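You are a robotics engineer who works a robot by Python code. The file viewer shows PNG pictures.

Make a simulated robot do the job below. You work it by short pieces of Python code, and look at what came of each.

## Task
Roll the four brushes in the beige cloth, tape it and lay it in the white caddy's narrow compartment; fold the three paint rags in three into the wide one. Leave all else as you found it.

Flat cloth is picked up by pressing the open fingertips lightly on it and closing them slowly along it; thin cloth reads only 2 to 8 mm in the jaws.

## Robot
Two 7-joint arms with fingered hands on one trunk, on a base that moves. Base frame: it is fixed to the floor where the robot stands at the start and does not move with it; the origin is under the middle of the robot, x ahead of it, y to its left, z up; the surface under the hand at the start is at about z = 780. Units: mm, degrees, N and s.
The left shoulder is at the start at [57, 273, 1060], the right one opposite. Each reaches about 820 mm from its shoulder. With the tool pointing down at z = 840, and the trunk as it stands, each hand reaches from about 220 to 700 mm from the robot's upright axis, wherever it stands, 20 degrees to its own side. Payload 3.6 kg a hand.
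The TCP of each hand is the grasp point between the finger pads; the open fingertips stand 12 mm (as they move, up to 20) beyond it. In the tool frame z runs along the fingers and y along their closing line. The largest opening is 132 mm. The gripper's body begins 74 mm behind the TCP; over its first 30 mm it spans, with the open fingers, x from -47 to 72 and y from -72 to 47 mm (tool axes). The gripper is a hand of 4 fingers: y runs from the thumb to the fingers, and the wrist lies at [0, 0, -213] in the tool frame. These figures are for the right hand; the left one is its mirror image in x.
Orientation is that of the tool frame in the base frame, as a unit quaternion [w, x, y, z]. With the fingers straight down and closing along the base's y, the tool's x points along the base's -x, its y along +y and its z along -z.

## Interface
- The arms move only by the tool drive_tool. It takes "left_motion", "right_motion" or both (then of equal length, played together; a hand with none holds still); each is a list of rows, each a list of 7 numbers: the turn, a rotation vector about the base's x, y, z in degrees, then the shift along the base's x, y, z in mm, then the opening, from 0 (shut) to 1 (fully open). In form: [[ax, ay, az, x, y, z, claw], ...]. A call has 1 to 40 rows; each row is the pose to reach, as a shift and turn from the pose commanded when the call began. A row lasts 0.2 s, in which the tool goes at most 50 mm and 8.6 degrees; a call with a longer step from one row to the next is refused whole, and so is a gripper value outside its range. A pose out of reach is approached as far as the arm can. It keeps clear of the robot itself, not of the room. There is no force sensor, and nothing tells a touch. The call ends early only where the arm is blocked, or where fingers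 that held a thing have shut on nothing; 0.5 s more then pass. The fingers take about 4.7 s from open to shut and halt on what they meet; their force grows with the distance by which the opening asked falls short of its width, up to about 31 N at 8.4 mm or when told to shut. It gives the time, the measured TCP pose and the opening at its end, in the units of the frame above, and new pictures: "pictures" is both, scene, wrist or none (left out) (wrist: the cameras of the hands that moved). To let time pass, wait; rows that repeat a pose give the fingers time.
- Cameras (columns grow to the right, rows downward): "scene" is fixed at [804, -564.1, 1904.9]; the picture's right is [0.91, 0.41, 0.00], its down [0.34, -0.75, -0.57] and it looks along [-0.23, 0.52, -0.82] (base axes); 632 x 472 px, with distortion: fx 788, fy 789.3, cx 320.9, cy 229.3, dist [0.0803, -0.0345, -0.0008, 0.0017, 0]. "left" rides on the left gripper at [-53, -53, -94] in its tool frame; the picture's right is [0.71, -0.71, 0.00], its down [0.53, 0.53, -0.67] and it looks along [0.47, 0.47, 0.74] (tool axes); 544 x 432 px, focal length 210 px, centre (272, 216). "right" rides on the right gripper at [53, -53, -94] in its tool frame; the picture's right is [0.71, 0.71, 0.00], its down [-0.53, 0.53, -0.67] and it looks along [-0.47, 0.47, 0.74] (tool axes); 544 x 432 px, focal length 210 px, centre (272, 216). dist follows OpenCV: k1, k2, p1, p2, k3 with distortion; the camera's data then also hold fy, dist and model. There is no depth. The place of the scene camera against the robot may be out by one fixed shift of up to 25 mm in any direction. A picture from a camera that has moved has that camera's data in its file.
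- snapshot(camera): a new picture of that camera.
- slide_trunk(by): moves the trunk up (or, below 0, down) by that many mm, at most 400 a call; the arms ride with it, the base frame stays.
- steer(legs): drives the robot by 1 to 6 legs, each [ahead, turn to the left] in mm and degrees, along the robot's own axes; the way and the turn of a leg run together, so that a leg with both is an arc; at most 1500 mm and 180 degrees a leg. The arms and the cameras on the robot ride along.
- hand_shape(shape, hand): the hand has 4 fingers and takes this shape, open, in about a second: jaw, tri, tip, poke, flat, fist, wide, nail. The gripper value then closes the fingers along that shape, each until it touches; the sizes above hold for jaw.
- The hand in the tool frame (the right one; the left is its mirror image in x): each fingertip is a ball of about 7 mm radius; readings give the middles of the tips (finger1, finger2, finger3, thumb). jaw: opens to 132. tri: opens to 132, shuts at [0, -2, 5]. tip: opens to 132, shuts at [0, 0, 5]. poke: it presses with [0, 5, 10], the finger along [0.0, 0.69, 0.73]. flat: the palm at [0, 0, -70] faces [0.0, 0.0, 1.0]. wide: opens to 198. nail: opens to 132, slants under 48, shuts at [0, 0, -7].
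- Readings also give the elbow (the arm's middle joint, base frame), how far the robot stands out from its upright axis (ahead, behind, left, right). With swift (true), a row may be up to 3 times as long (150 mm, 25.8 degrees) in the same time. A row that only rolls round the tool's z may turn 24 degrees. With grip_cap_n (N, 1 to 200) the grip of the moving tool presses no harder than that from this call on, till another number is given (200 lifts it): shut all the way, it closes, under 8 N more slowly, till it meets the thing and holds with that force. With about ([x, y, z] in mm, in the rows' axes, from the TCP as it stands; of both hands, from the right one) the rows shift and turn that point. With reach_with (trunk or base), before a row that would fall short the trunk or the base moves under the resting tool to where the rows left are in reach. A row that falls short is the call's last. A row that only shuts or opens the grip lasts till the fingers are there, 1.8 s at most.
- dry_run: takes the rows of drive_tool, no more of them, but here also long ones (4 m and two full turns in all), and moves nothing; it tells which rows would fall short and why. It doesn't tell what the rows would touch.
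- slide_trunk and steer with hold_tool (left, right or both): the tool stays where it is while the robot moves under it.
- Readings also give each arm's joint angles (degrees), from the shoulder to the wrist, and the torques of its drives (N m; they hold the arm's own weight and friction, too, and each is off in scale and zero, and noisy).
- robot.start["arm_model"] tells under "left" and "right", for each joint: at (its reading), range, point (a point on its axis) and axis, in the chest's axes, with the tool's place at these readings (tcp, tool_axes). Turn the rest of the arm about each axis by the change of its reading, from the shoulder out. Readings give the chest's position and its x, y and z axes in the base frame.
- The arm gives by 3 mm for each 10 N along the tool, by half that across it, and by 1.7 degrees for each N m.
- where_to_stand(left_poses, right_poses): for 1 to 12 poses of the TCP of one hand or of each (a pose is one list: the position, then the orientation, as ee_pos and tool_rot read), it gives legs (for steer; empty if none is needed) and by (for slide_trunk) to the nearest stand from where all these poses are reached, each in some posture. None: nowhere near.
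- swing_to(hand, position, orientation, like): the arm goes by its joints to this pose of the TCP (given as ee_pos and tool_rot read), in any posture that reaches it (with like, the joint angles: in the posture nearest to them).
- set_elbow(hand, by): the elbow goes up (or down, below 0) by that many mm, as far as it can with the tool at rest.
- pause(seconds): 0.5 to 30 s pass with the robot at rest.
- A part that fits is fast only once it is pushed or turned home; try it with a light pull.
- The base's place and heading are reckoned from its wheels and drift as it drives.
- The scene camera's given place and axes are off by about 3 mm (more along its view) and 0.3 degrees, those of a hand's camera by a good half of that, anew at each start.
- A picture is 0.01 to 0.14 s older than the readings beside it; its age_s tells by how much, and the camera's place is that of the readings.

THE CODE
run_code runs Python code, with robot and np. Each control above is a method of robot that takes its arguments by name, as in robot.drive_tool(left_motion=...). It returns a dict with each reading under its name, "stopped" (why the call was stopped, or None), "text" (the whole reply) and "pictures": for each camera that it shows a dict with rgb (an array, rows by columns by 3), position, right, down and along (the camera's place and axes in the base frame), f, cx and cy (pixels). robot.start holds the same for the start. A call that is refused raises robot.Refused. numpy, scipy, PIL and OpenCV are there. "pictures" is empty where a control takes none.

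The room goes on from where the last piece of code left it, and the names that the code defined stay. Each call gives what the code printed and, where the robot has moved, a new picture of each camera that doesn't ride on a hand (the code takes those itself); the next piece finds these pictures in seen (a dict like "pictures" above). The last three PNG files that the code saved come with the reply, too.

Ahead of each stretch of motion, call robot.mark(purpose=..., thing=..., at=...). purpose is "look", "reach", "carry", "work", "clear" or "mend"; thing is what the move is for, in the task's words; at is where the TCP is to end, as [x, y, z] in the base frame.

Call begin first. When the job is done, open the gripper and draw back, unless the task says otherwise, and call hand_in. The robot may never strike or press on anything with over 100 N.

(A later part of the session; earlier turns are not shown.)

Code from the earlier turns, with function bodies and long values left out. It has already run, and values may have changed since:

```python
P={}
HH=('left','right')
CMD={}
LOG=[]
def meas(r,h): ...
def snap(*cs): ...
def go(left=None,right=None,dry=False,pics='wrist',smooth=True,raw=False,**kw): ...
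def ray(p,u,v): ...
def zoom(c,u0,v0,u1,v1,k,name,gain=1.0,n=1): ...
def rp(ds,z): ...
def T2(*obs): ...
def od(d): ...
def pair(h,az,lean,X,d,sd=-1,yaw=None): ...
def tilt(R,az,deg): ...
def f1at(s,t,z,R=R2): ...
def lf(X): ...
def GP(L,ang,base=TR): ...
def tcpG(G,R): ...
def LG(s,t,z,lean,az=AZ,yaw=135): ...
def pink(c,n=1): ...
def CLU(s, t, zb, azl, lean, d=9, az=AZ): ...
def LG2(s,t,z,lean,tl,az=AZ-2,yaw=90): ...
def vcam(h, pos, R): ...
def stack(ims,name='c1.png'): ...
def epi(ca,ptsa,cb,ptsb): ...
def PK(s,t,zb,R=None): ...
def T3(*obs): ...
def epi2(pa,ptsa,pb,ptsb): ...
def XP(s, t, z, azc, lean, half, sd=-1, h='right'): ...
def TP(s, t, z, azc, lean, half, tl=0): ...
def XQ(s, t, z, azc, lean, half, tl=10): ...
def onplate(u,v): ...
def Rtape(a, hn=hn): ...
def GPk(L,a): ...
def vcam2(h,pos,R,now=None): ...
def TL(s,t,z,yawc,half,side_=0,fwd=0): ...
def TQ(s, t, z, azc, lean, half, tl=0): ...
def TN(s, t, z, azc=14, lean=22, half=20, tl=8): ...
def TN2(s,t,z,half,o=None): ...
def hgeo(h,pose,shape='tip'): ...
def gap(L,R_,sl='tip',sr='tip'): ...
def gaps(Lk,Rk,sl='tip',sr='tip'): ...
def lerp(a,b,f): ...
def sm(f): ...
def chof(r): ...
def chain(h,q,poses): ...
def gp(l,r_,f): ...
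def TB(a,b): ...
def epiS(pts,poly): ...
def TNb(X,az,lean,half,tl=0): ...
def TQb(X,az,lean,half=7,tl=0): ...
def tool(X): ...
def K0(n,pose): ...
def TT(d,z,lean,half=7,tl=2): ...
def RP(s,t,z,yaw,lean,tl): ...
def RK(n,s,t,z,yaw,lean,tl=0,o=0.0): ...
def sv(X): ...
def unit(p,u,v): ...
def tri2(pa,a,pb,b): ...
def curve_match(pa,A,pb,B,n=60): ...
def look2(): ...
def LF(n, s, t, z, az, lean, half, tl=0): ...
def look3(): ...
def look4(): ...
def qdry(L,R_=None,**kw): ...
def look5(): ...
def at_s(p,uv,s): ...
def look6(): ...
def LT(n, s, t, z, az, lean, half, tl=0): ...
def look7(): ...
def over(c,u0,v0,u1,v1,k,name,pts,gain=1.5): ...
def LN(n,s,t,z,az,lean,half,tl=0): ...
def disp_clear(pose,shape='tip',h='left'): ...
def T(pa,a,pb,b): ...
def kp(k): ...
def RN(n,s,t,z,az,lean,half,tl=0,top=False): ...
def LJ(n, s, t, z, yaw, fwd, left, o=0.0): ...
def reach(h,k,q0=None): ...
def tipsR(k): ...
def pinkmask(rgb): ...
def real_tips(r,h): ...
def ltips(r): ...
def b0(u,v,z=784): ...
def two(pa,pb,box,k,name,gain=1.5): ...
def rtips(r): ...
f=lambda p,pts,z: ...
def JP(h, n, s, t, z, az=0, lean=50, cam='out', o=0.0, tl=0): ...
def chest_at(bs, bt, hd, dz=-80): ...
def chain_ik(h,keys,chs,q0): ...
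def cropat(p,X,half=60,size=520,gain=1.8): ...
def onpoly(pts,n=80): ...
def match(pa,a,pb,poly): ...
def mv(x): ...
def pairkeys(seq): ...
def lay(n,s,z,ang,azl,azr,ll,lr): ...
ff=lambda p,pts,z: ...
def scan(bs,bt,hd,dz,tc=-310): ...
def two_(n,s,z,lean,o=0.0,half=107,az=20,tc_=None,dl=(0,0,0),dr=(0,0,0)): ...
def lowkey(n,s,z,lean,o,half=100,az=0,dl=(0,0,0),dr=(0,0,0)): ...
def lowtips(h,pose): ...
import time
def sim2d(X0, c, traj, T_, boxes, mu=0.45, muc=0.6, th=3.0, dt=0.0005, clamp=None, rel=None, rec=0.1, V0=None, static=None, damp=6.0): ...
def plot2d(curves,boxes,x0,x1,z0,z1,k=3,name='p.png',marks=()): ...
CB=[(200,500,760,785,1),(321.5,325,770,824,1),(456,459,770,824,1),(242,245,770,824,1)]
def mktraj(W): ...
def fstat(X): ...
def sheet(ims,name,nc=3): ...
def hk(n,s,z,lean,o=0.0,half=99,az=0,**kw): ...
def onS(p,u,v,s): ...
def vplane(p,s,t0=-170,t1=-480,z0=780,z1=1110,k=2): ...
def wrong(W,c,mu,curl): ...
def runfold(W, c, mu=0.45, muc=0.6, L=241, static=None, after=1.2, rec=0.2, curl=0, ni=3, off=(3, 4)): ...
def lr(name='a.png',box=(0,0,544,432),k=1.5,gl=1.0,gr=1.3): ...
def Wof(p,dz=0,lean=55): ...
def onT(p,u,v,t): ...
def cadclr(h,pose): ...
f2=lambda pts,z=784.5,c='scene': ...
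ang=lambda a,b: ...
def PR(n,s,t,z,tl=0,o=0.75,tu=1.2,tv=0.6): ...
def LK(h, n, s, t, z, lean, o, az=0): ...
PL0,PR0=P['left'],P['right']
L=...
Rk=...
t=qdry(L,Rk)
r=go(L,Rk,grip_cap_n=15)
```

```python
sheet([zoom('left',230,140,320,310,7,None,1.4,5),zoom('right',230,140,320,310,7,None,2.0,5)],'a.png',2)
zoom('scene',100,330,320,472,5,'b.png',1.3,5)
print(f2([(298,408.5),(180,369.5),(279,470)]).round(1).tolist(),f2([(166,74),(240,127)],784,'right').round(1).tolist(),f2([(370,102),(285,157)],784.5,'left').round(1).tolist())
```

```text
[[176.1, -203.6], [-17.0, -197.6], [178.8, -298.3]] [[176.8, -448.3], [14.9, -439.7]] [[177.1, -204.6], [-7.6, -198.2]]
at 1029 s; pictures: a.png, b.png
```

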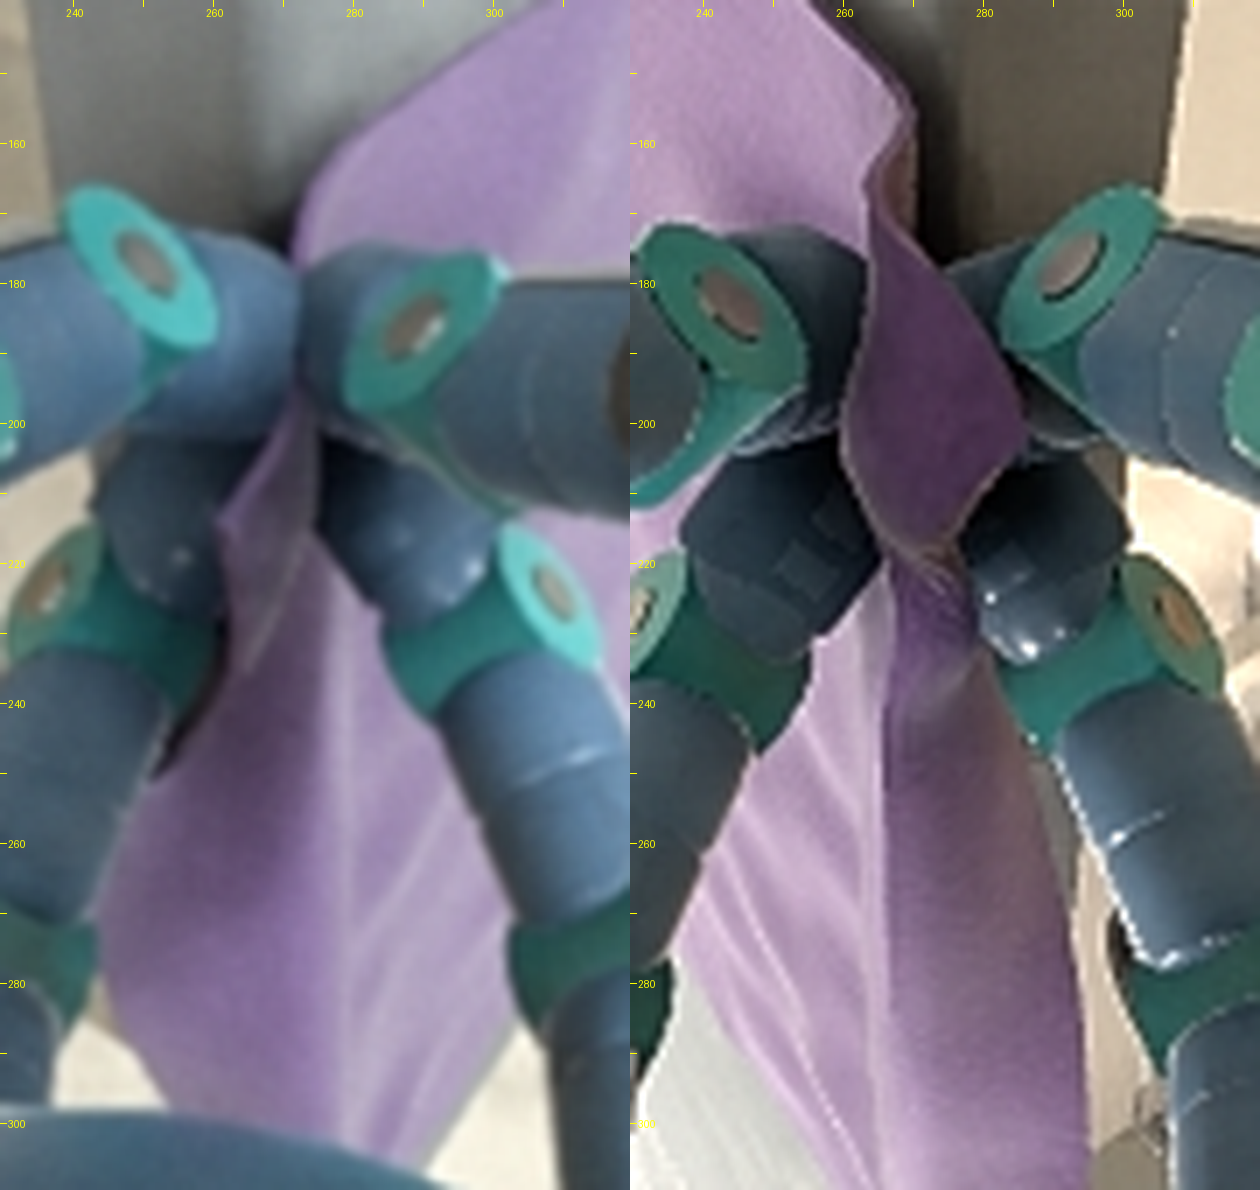

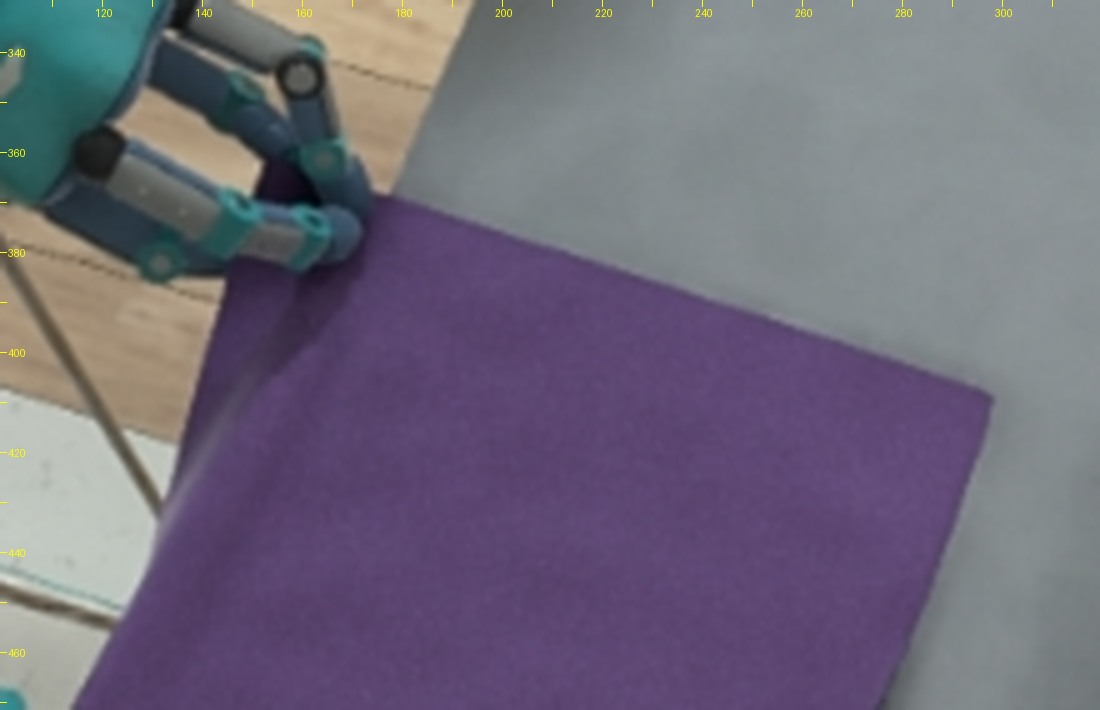

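```python
tc=-314
K=[hk(6,25,885,55,half=100)]
L=[k[0] for k in K]; Rk=[k[1] for k in K]
t=qdry(L,Rk); assert t.startswith('every'),t
robot.mark(purpose='carry',thing='purple paint rag',at=list(map(float,L[-1][1])))
r=go(L,Rk)
snap()
sheet([zoom('left',130,60,420,330,3,None,1.3),zoom('right',124,60,414,330,3,None,1.5)],'a.png',2)
```

```text
t 1030.8 stopped None
left pos [ 459.7 -204.   887.7] d [ 0.5  0.5 -0.2] rot err [-0.5  0.1 -0.3] w 5.9 q [  63.   31.  -93.  136.    5. -113.  -24.] tq [9.71, 1.16, 3.73, 2.04, -0.46, -0.31, 0.19]
   tips [[-7.7, 0.8, 4.3], [0.5, 6.5, 4.3], [8.4, 0.3, 4.5], [-0.5, -6.3, 4.1]]
right pos [ 480.9 -402.4  888.7] d [-0.6  0.9  0.8] rot err [-0.1  0.1  0.2] w 14.4 q [  36.   26.  -71.  135.  -15. -108.  -59.] tq [9.07, 0.9, 1.75, 3.34, -0.43, 0.13, 0.05]
   tips [[7.4, -0.6, 2.4], [0.6, 7.9, 2.6], [-8.4, -0.3, 3.0], [-0.1, -10.0, 3.9]]
at 1031 s; pictures: scene, a.png
```

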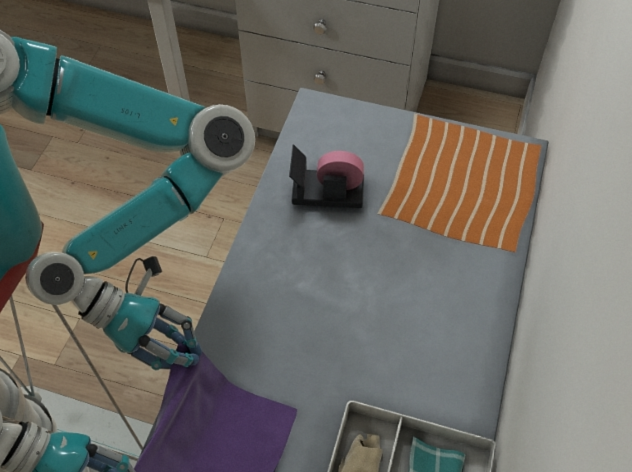

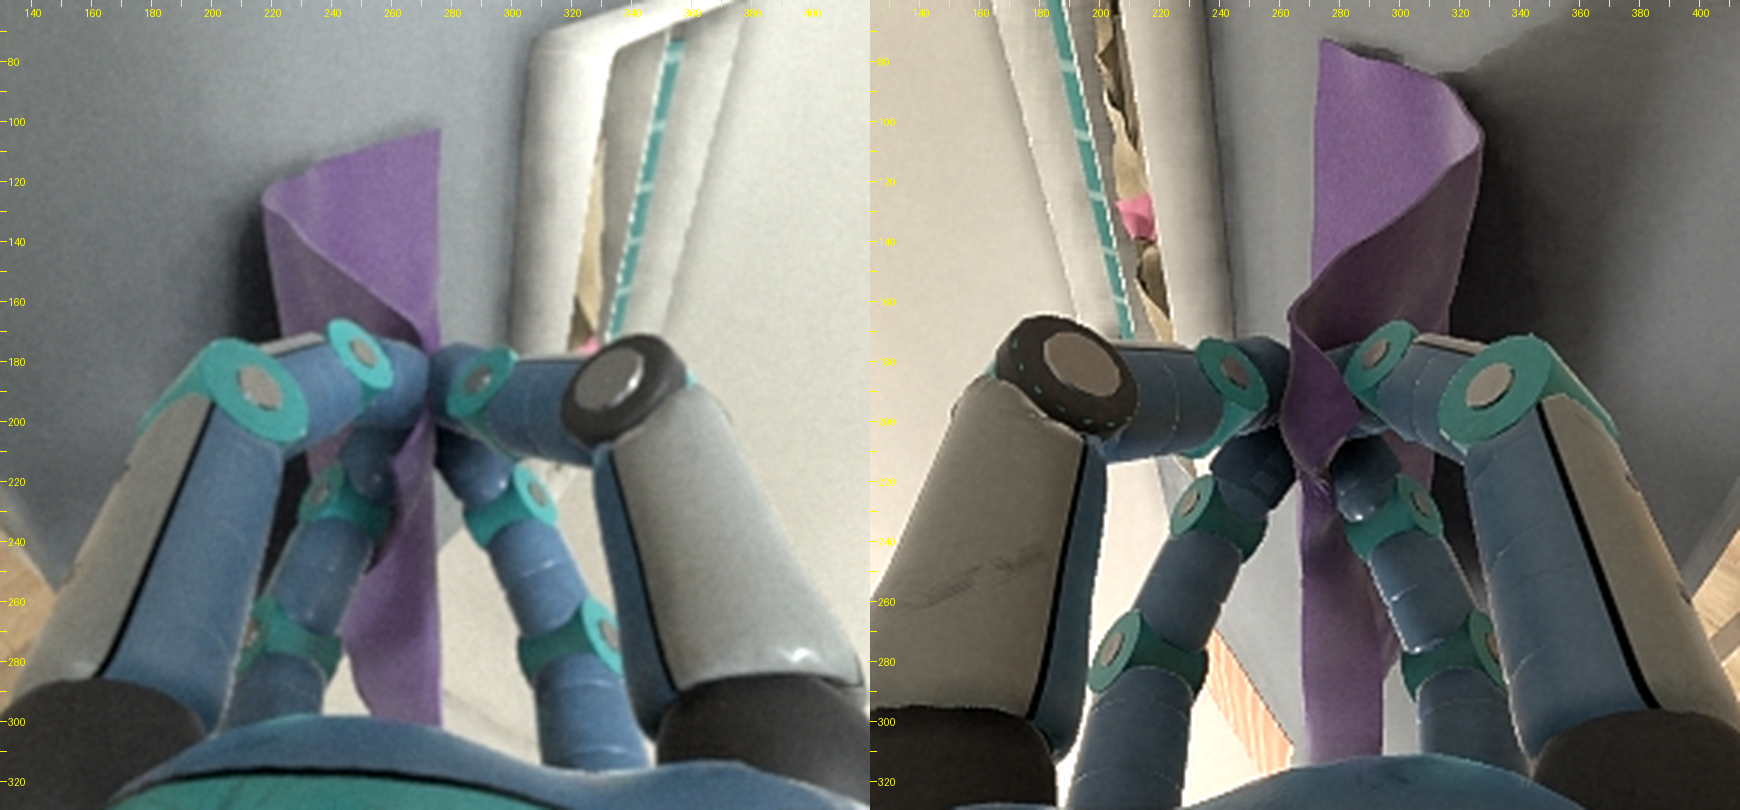

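```python
tc=-317
K=[hk(5,110,1005,55,half=100,tc_=-315),hk(4,215,1072,55,half=100),hk(5,372,1078,55,half=100),hk(5,426,1078,55,half=100)]
L=[k[0] for k in K]; Rk=[k[1] for k in K]
t=qdry(L,Rk); assert t.startswith('every'),t
robot.mark(purpose='carry',thing='purple paint rag',at=list(map(float,L[-1][1])))
r=go(L,Rk)
time.sleep(2.4)
snap(); lr()
sheet([zoom('left',60,80,280,270,4,None),zoom('right',264,80,484,270,4,None,1.4)],'b.png',2)
```

```text
t 1035.7 stopped None
left pos [ 858.8 -161.8 1080.5] d [ 0.7  1.  -0.4] rot err [ 0.   0.1 -0.3] w 5.9 q [ 90.  22. -65.  46.  43. -56. -82.] tq [17.07, 4.46, 4.01, 0.1, -0.19, 0.37, 0.04]
   tips [[-7.7, 0.8, 4.3], [0.5, 6.5, 4.3], [8.4, 0.3, 4.5], [-0.5, -6.3, 4.1]]
right pos [ 880.1 -361.6 1080.9] d [-0.3 -0.1  0. ] rot err [-0.1  0.1  0.4] w 14.4 q [ 84.  13. -37.  41.  24. -60. -96.] tq [20.64, 6.3, 1.52, 3.03, -0.26, 0.33, -0.02]
   tips [[7.4, -0.6, 2.4], [0.6, 7.9, 2.6], [-8.4, -0.3, 3.0], [-0.1, -10.0, 3.9]]
at 1036 s; pictures: scene, a.png, b.png
```

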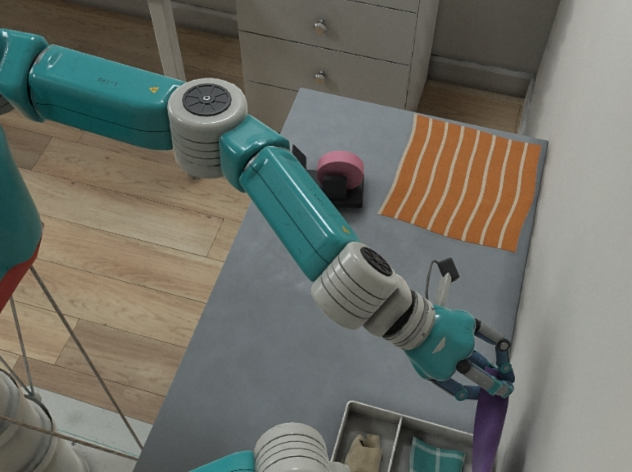

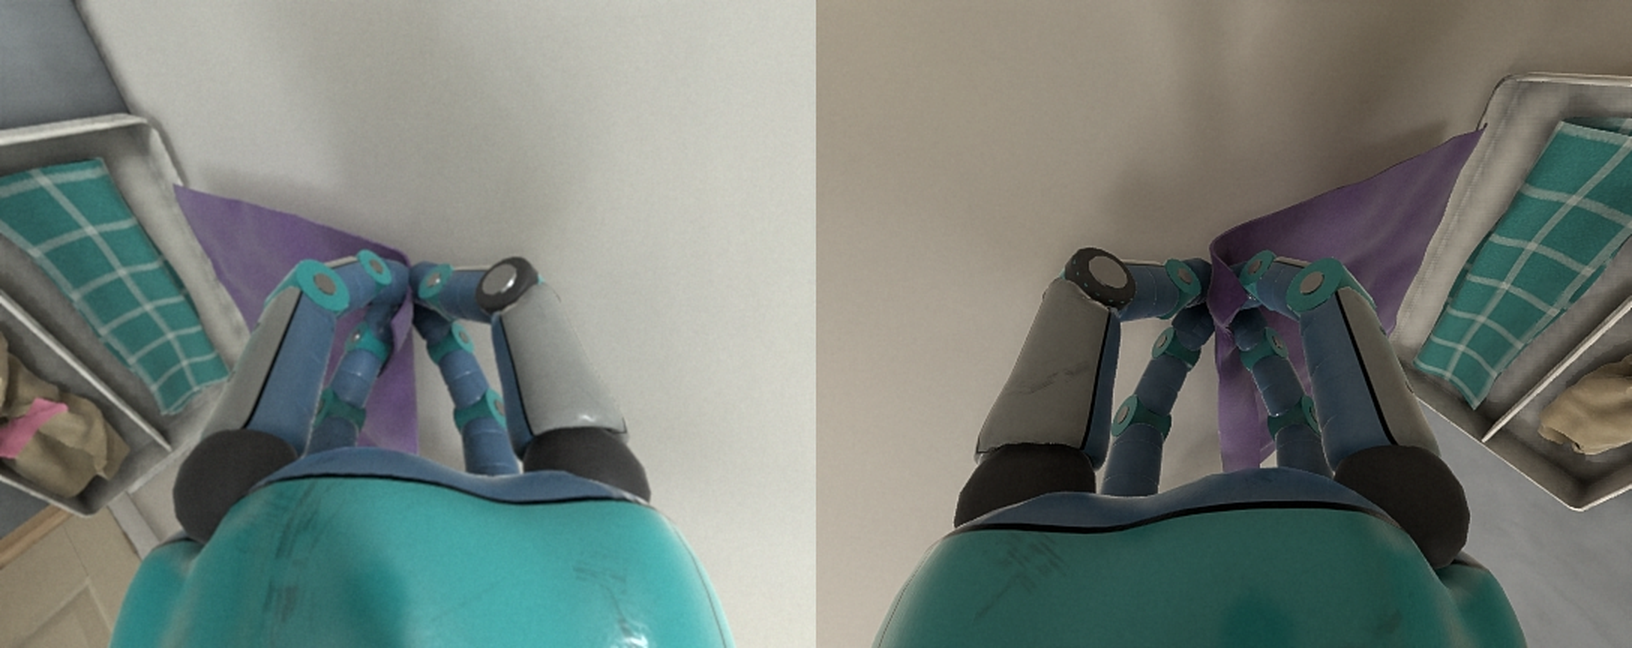

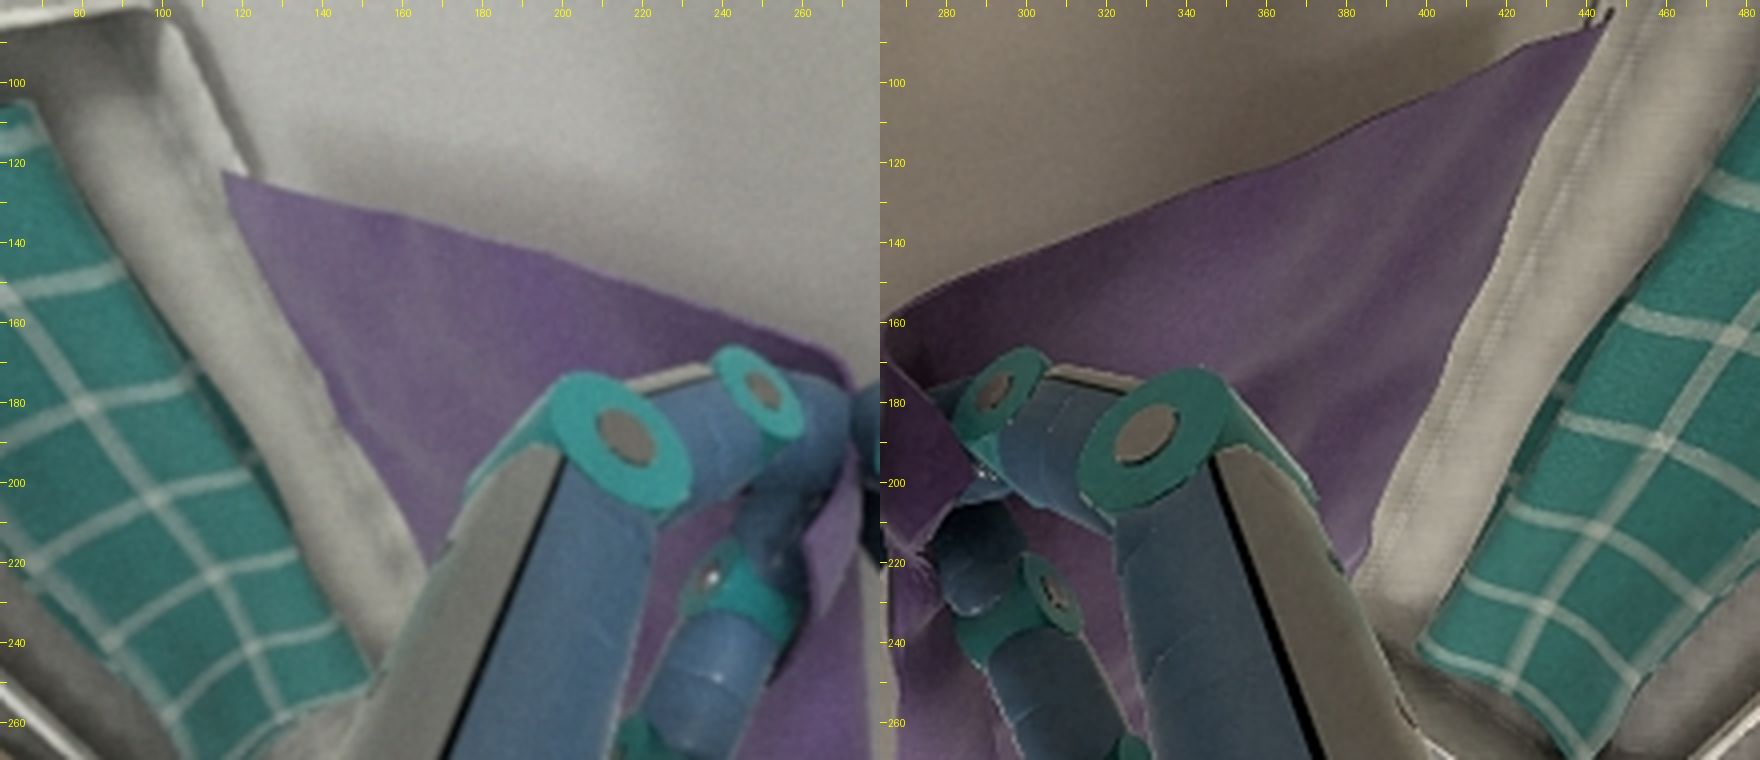

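```python
print(T(P['left'],(115,122),P['right'],(385,217)))
for z in (865,875,885): print(z,ff(P['left'],[(115,122),(141,177),(166,220)],z),ff(P['right'],[(446,84),(424,125),(405,172),(385,217)],z))
print(ff(P['left'],[(68,105),(107,173),(152,249)],807),ff(P['right'],[(467,123),(434,184),(398,241)],807))
zoom('scene',420,340,540,472,7,'c.png',1.0,4)
```

```text
(array([ 458.7, -232.1,  804.8]), np.float64(5.4))
865 [(441, -216), (440, -282), (445, -361)] [(441, -450), (443, -411), (439, -355), (436, -280)]
875 [(437, -213), (436, -277), (442, -353)] [(437, -451), (439, -414), (435, -360), (433, -288)]
885 [(434, -210), (433, -272), (438, -345)] [(434, -453), (436, -417), (432, -365), (430, -296)]
[(424, -204), (423, -288), (422, -449)] [(421, -408), (417, -327), (417, -205)]
at 1036 s; pictures: c.png
```

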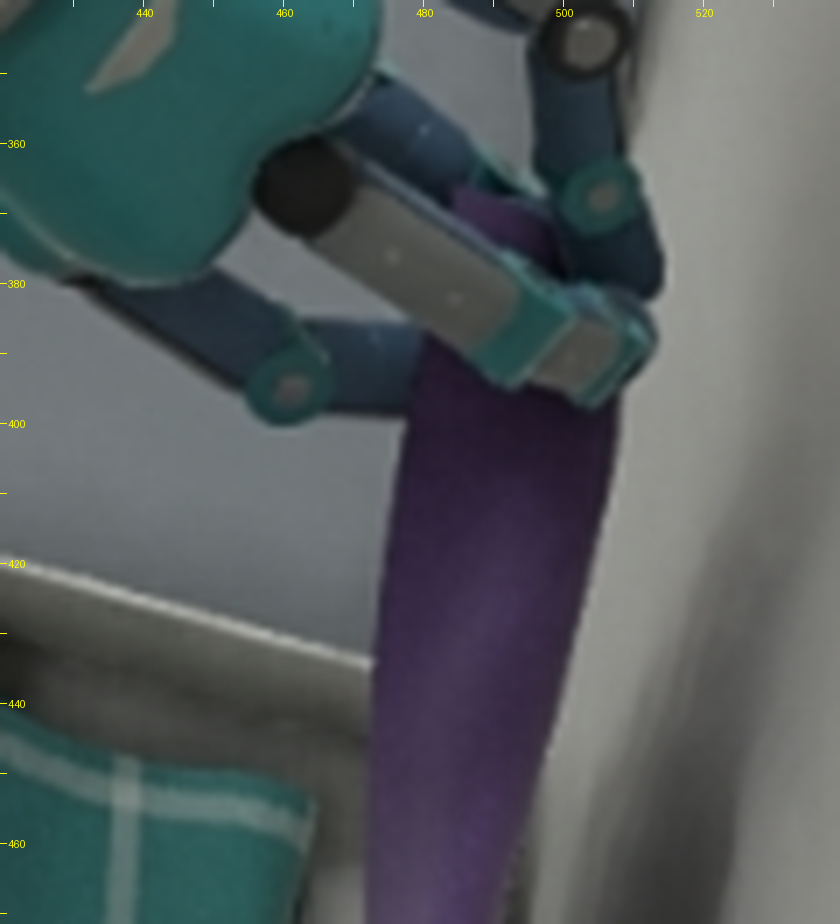

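```python
GS=(np.array([300,346,349,356,375,393,405,414,420,423,500.]),np.array([780,780,797,803,798,794,802,807,802,780,780.]))
def Wof(p,dz=0,lean=55):
    s0,z0,sC,zC,sC2,zC2,sD,zD,sD2,zD2,sE,zE=p
    return [(t,s,z+dz,l) for t,s,z,l in [(0,s0,z0,lean),(0.2,s0-18,z0-7,lean),(0.4,s0-42,z0-19,lean),(0.6,s0-58,z0-34,lean),(1.2,sC,zC,lean),(1.6,sC2,zC2,lean),(2.8,sD,zD,lean),(3.2,sD2,zD2,lean),(4.2,sE,zE,40),(4.5,sE,zE,40)]]
ims=[]
for p0 in ([424,1016,354,946,359,921,428,856,422,842,372,834],[420,1016,352,946,357,921,426,856,420,842,372,834]):
  for c,mu,dz in ((13,0.4,0),(16,0.6,-6),(16,0.6,6),(19,0.4,0)):
    W=Wof(p0); W=[(t,s,z+dz,l) for t,s,z,l in W]
    o=runfold(W,c,mu,L=234,ni=4,static=GS,off=(6,4)); print(c,dz,o[0][-1].round(),fstat(o[-1])); ims.append(plot2d([np.c_[GS]]+o[::2]+[o[-1]],CB,300,480,775,900,2.2,None))
sheet(ims,'a.png',4)
```

```text
13 0 [431. 815.] {'hem': 423, 'folds': [(70, 356), (148, 419)], 'end': 344, 'top': 820}
16 -6 [432. 809.] {'hem': 432, 'folds': [(78, 358), (156, 418)], 'end': 345, 'top': 825}
16 6 [432. 821.] {'hem': 416, 'folds': [(70, 355), (148, 425)], 'end': 350, 'top': 823}
19 0 [433. 815.] {'hem': 427, 'folds': [(78, 358), (156, 423)], 'end': 349, 'top': 828}
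13 0 [427. 815.] {'hem': 422, 'folds': [(78, 354), (148, 417)], 'end': 344, 'top': 821}
16 -6 [428. 809.] {'hem': 430, 'folds': [(78, 355), (156, 418)], 'end': 345, 'top': 825}
16 6 [428. 821.] {'hem': 389, 'folds': [(70, 331), (164, 412)], 'end': 346, 'top': 819}
19 0 [429. 815.] {'hem': 424, 'folds': [(70, 357), (148, 423)], 'end': 349, 'top': 828}
at 1036 s; pictures: a.png
```

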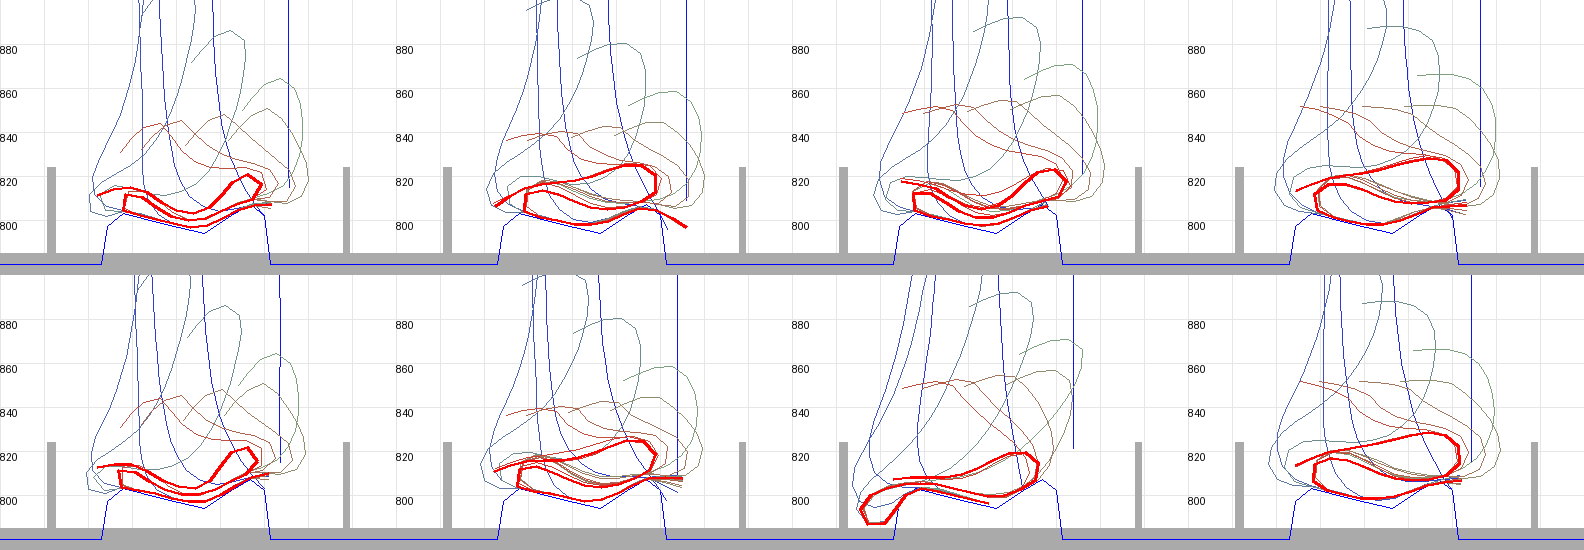

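```python
robot.mark(purpose='carry',thing='purple paint rag',at=list(map(float,CMD['left'][0]-np.array([0,0,62]))))
r=robot.slide_trunk(by=-62); LOG.append(r); print(r['stopped'])
for h in HH:
    p,R_=meas(r,h); print(h,np.round(sv(p+R_.apply([0,0,5])),1),np.round(p-CMD[h][0],1),r[h+'_width']); CMD[h][0]=CMD[h][0]-np.array([0,0,62.])
time.sleep(2.4)
snap(); lr()
sheet([zoom('left',60,80,280,270,4,None),zoom('right',264,70,484,260,4,None,1.4)],'b.png',2)
```

```text
None
left [ 426.  -216.3 1017.1] [ -0.1   0.7 -60.9] 5.9
right [ 424.9 -416.2 1018.2] [ -1.2   0.6 -59.8] 14.4
at 1039 s; pictures: scene, a.png, b.png
```

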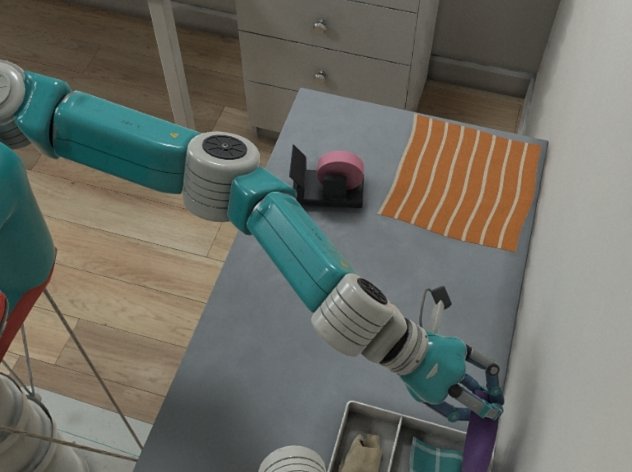

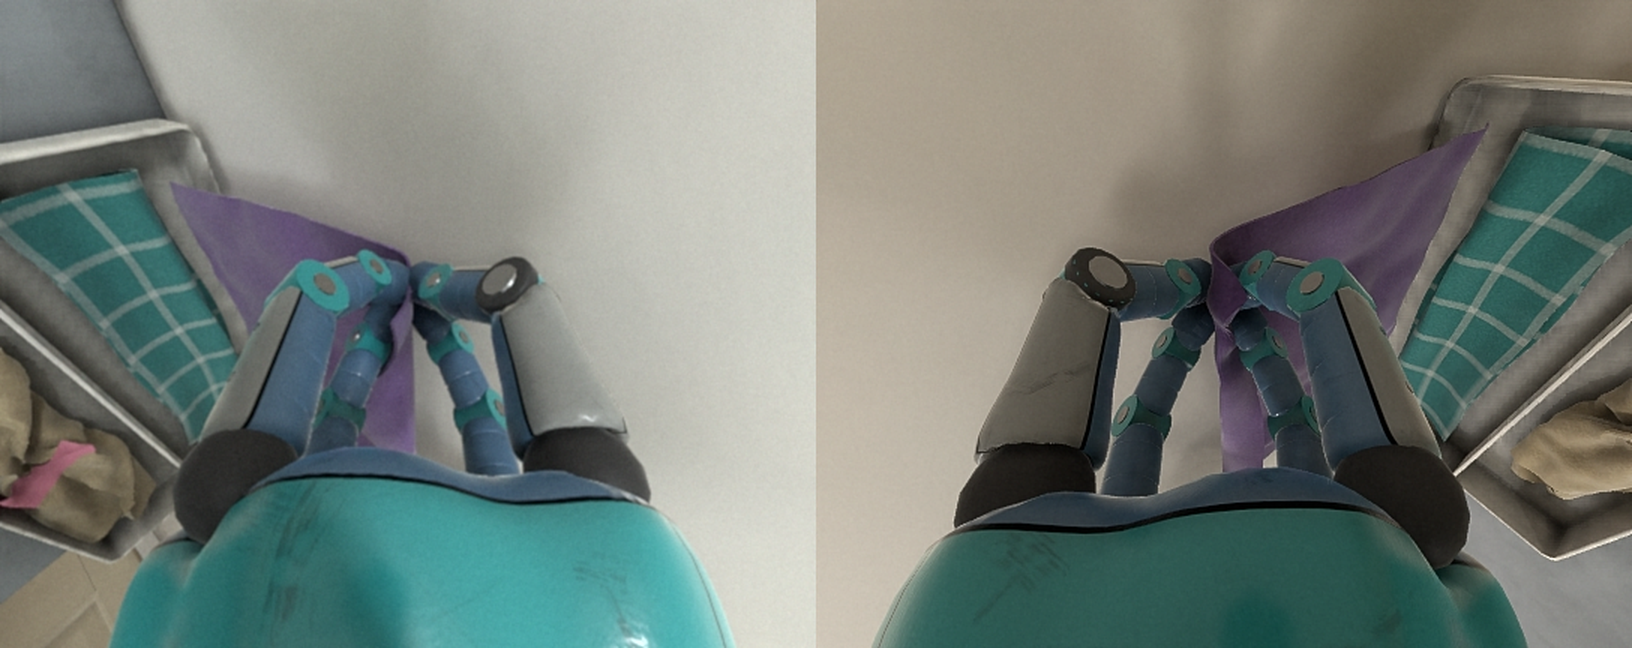

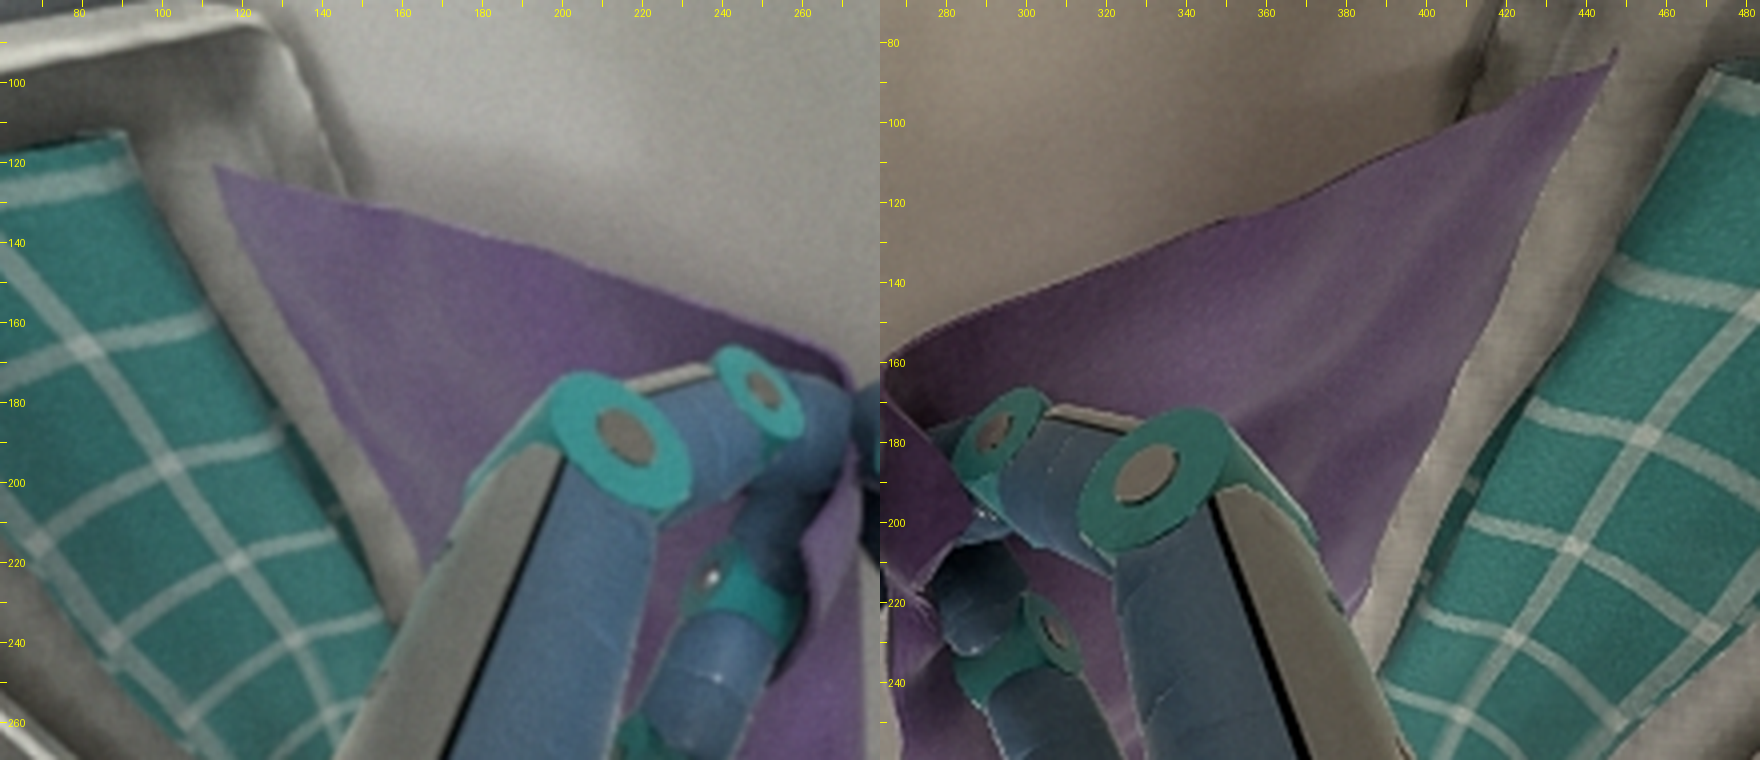

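```python
tc=-313
H2=lambda n,s,z,lean=55,o=0.0,**kw: hk(n,s,z,lean,o,half=100,**kw)
K=[H2(1,407,1009,tc_=-315),H2(1,383,997),H2(1,367,982),H2(3,353,946),H2(2,358,922)]
L=[k[0] for k in K]; Rk=[k[1] for k in K]
t=qdry(L,Rk,smooth=False); assert t.startswith('every'),t
robot.mark(purpose='work',thing='purple paint rag',at=list(map(float,L[-1][1])))
r=go(L,Rk,smooth=False)
snap(); lr()
sheet([zoom('left',100,70,280,220,5,None),zoom('right',264,70,464,220,5,None,1.5)],'b.png',2)
```

```text
t 1040.7 stopped None
left pos [ 790.  -165.7  924.4] d [-0.1  0.7 -0.5] rot err [ 0.1  0.1 -0.2] w 5.9 q [ 70.  27. -54.  76.  21. -69. -72.] tq [15.5, 2.83, 4.65, 1.25, -0.44, 0.28, 0.12]
   tips [[-7.7, 0.8, 4.3], [0.5, 6.5, 4.3], [8.4, 0.3, 4.5], [-0.5, -6.3, 4.1]]
right pos [ 811.5 -365.1  925.6] d [-0.8  0.   0.7] rot err [-0.1  0.1  0.2] w 14.4 q [ 65.  17. -40.  72.  12. -70. -84.] tq [18.71, 4.32, 2.59, 3.6, -0.32, 0.34, -0.05]
   tips [[7.4, -0.6, 2.4], [0.6, 7.9, 2.6], [-8.4, -0.3, 3.0], [-0.1, -10.0, 3.9]]
at 1041 s; pictures: scene, a.png, b.png
```

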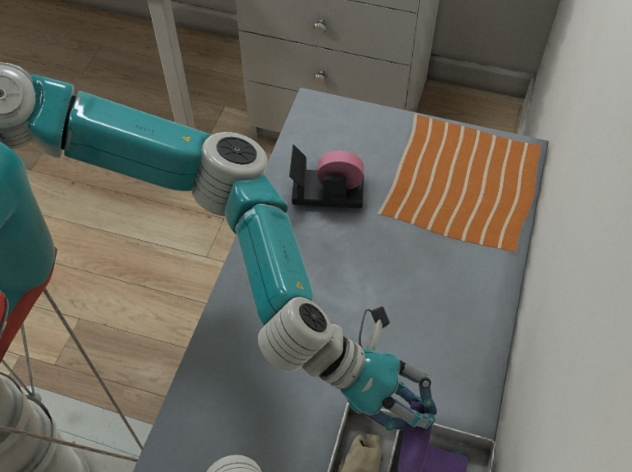

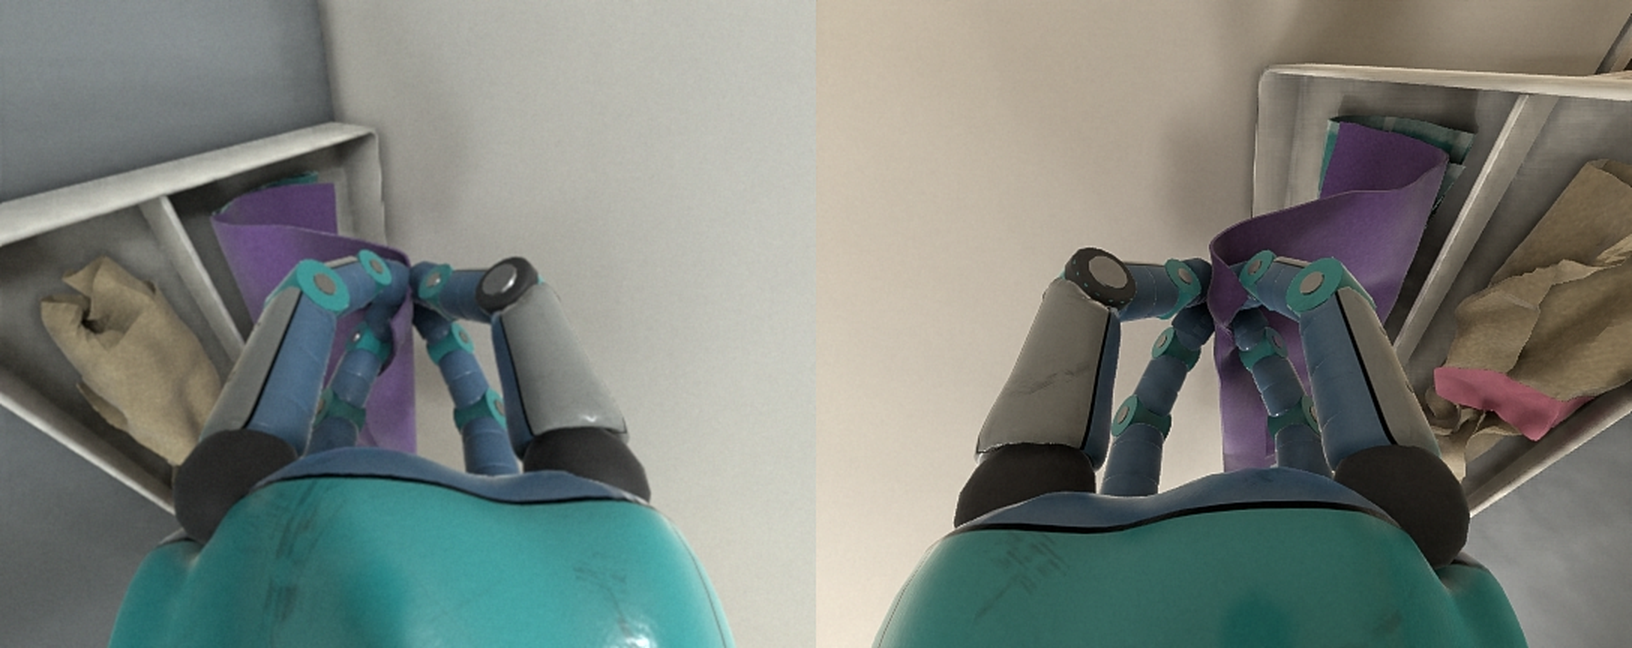

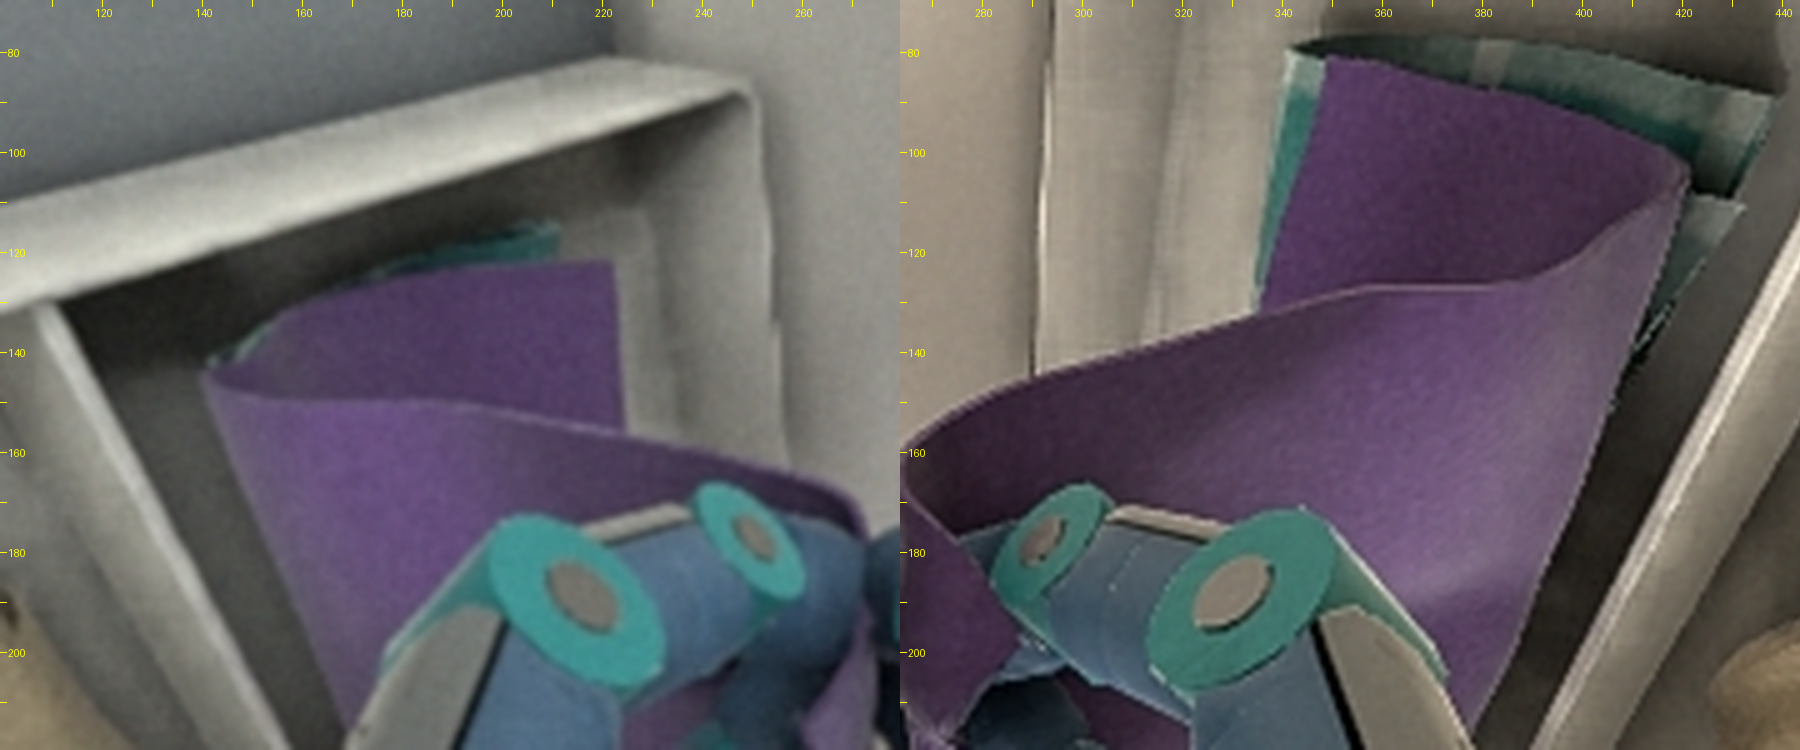

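```python
print('hem',ff(P['left'],[(222,122),(224,152)],809),ff(P['right'],[(349,81),(335,130)],809))
print('green far',ff(P['left'],[(211,115)],805),ff(P['right'],[(341,80)],805))
for z in (808,816): print('bend',ff(P['left'],[(140,145),(169,213)],z),ff(P['right'],[(422,104),(381,208)],z))
print([onT(P['left'],u,v,-208).tolist() for u,v in ((140,145),(155,149),(190,150),(225,155))],[onT(P['right'],u,v,-446).tolist() for u,v in ((422,104),(400,120),(385,126),(355,127),(310,139))])
o=runfold(Wof([426,1017,353,946,358,922,428,856,422,842,372,834])[:6],16,0.5,L=234,ni=4,static=GS,off=(6,4),after=0); print(o[-1][::-1][:18].round().tolist())
```

```text
hem [(430, -208), (426, -239)] [(408, -452), (412, -411)]
green far [(421, -200)] [(420, -451)]
bend [(346, -203), (346, -271)] [(346, -448), (342, -360)]
bend [(343, -200), (342, -265)] [(343, -450), (339, -366)]
[[351.0, -208.0, 795.0], [354.0, -208.0, 812.0], [369.0, -208.0, 836.0], [378.0, -208.0, 865.0]] [[350.0, -446.0, 800.0], [340.0, -446.0, 844.0], [339.0, -446.0, 860.0], [348.0, -446.0, 874.0], [350.0, -446.0, 906.0]]
[[425.0, 806.0], [417.0, 806.0], [409.0, 805.0], [402.0, 802.0], [395.0, 799.0], [388.0, 798.0], [380.0, 798.0], [372.0, 800.0], [365.0, 802.0], [357.0, 804.0], [350.0, 807.0], [345.0, 813.0], [343.0, 820.0], [344.0, 828.0], [346.0, 835.0], [349.0, 842.0], [352.0, 849.0], [355.0, 857.0]]
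at 1041 s; pictures: none, as the robot has not moved
```

```python
K=[H2(1,363,914,dr=(-3,0,-7)),H2(6,426,857,dr=(0,0,-7)),H2(2,421,843,dr=(1,0,-4))]
L=[k[0] for k in K]; Rk=[k[1] for k in K]
t=qdry(L,Rk,smooth=False); assert t.startswith('every'),t
print(cadclr('left',kp(L[-1])),cadclr('right',kp(Rk[-1])))
robot.mark(purpose='work',thing='purple paint rag',at=list(map(float,L[-1][1])))
r=go(L,Rk,smooth=False)
snap(); lr()
```

```text
[('div', 27), ('near', 70), ('left', 9), ('right', 213), ('roll', 30), ('wall', 26)] [('div', 24), ('near', 67), ('left', 185), ('right', 19), ('roll', 27), ('wall', 25)]
t 1043.3 stopped None
left pos [ 853.6 -158.5  845.4] d [ 0.9  0.9 -0.5] rot err [-0.3  0.2 -0.2] w 5.9 q [ 72.  14. -56.  41.  20. -46. -77.] tq [17.43, 2.94, 2.94, 2.22, -0.23, 0.14, 0.1]
   tips [[-7.7, 0.8, 4.3], [0.5, 6.5, 4.3], [8.4, 0.3, 4.5], [-0.5, -6.3, 4.1]]
right pos [ 874.9 -358.4  842. ] d [-1.  -0.4  0.1] rot err [-0.1  0.3  0.4] w 14.4 q [ 72.   6. -42.  33.  12. -43. -86.] tq [20.38, 4.64, 1.24, 3.56, -0.23, 0.24, -0.06]
   tips [[7.4, -0.6, 2.4], [0.6, 7.9, 2.6], [-8.4, -0.3, 3.0], [-0.1, -10.0, 3.9]]
at 1043 s; pictures: scene, a.png
```

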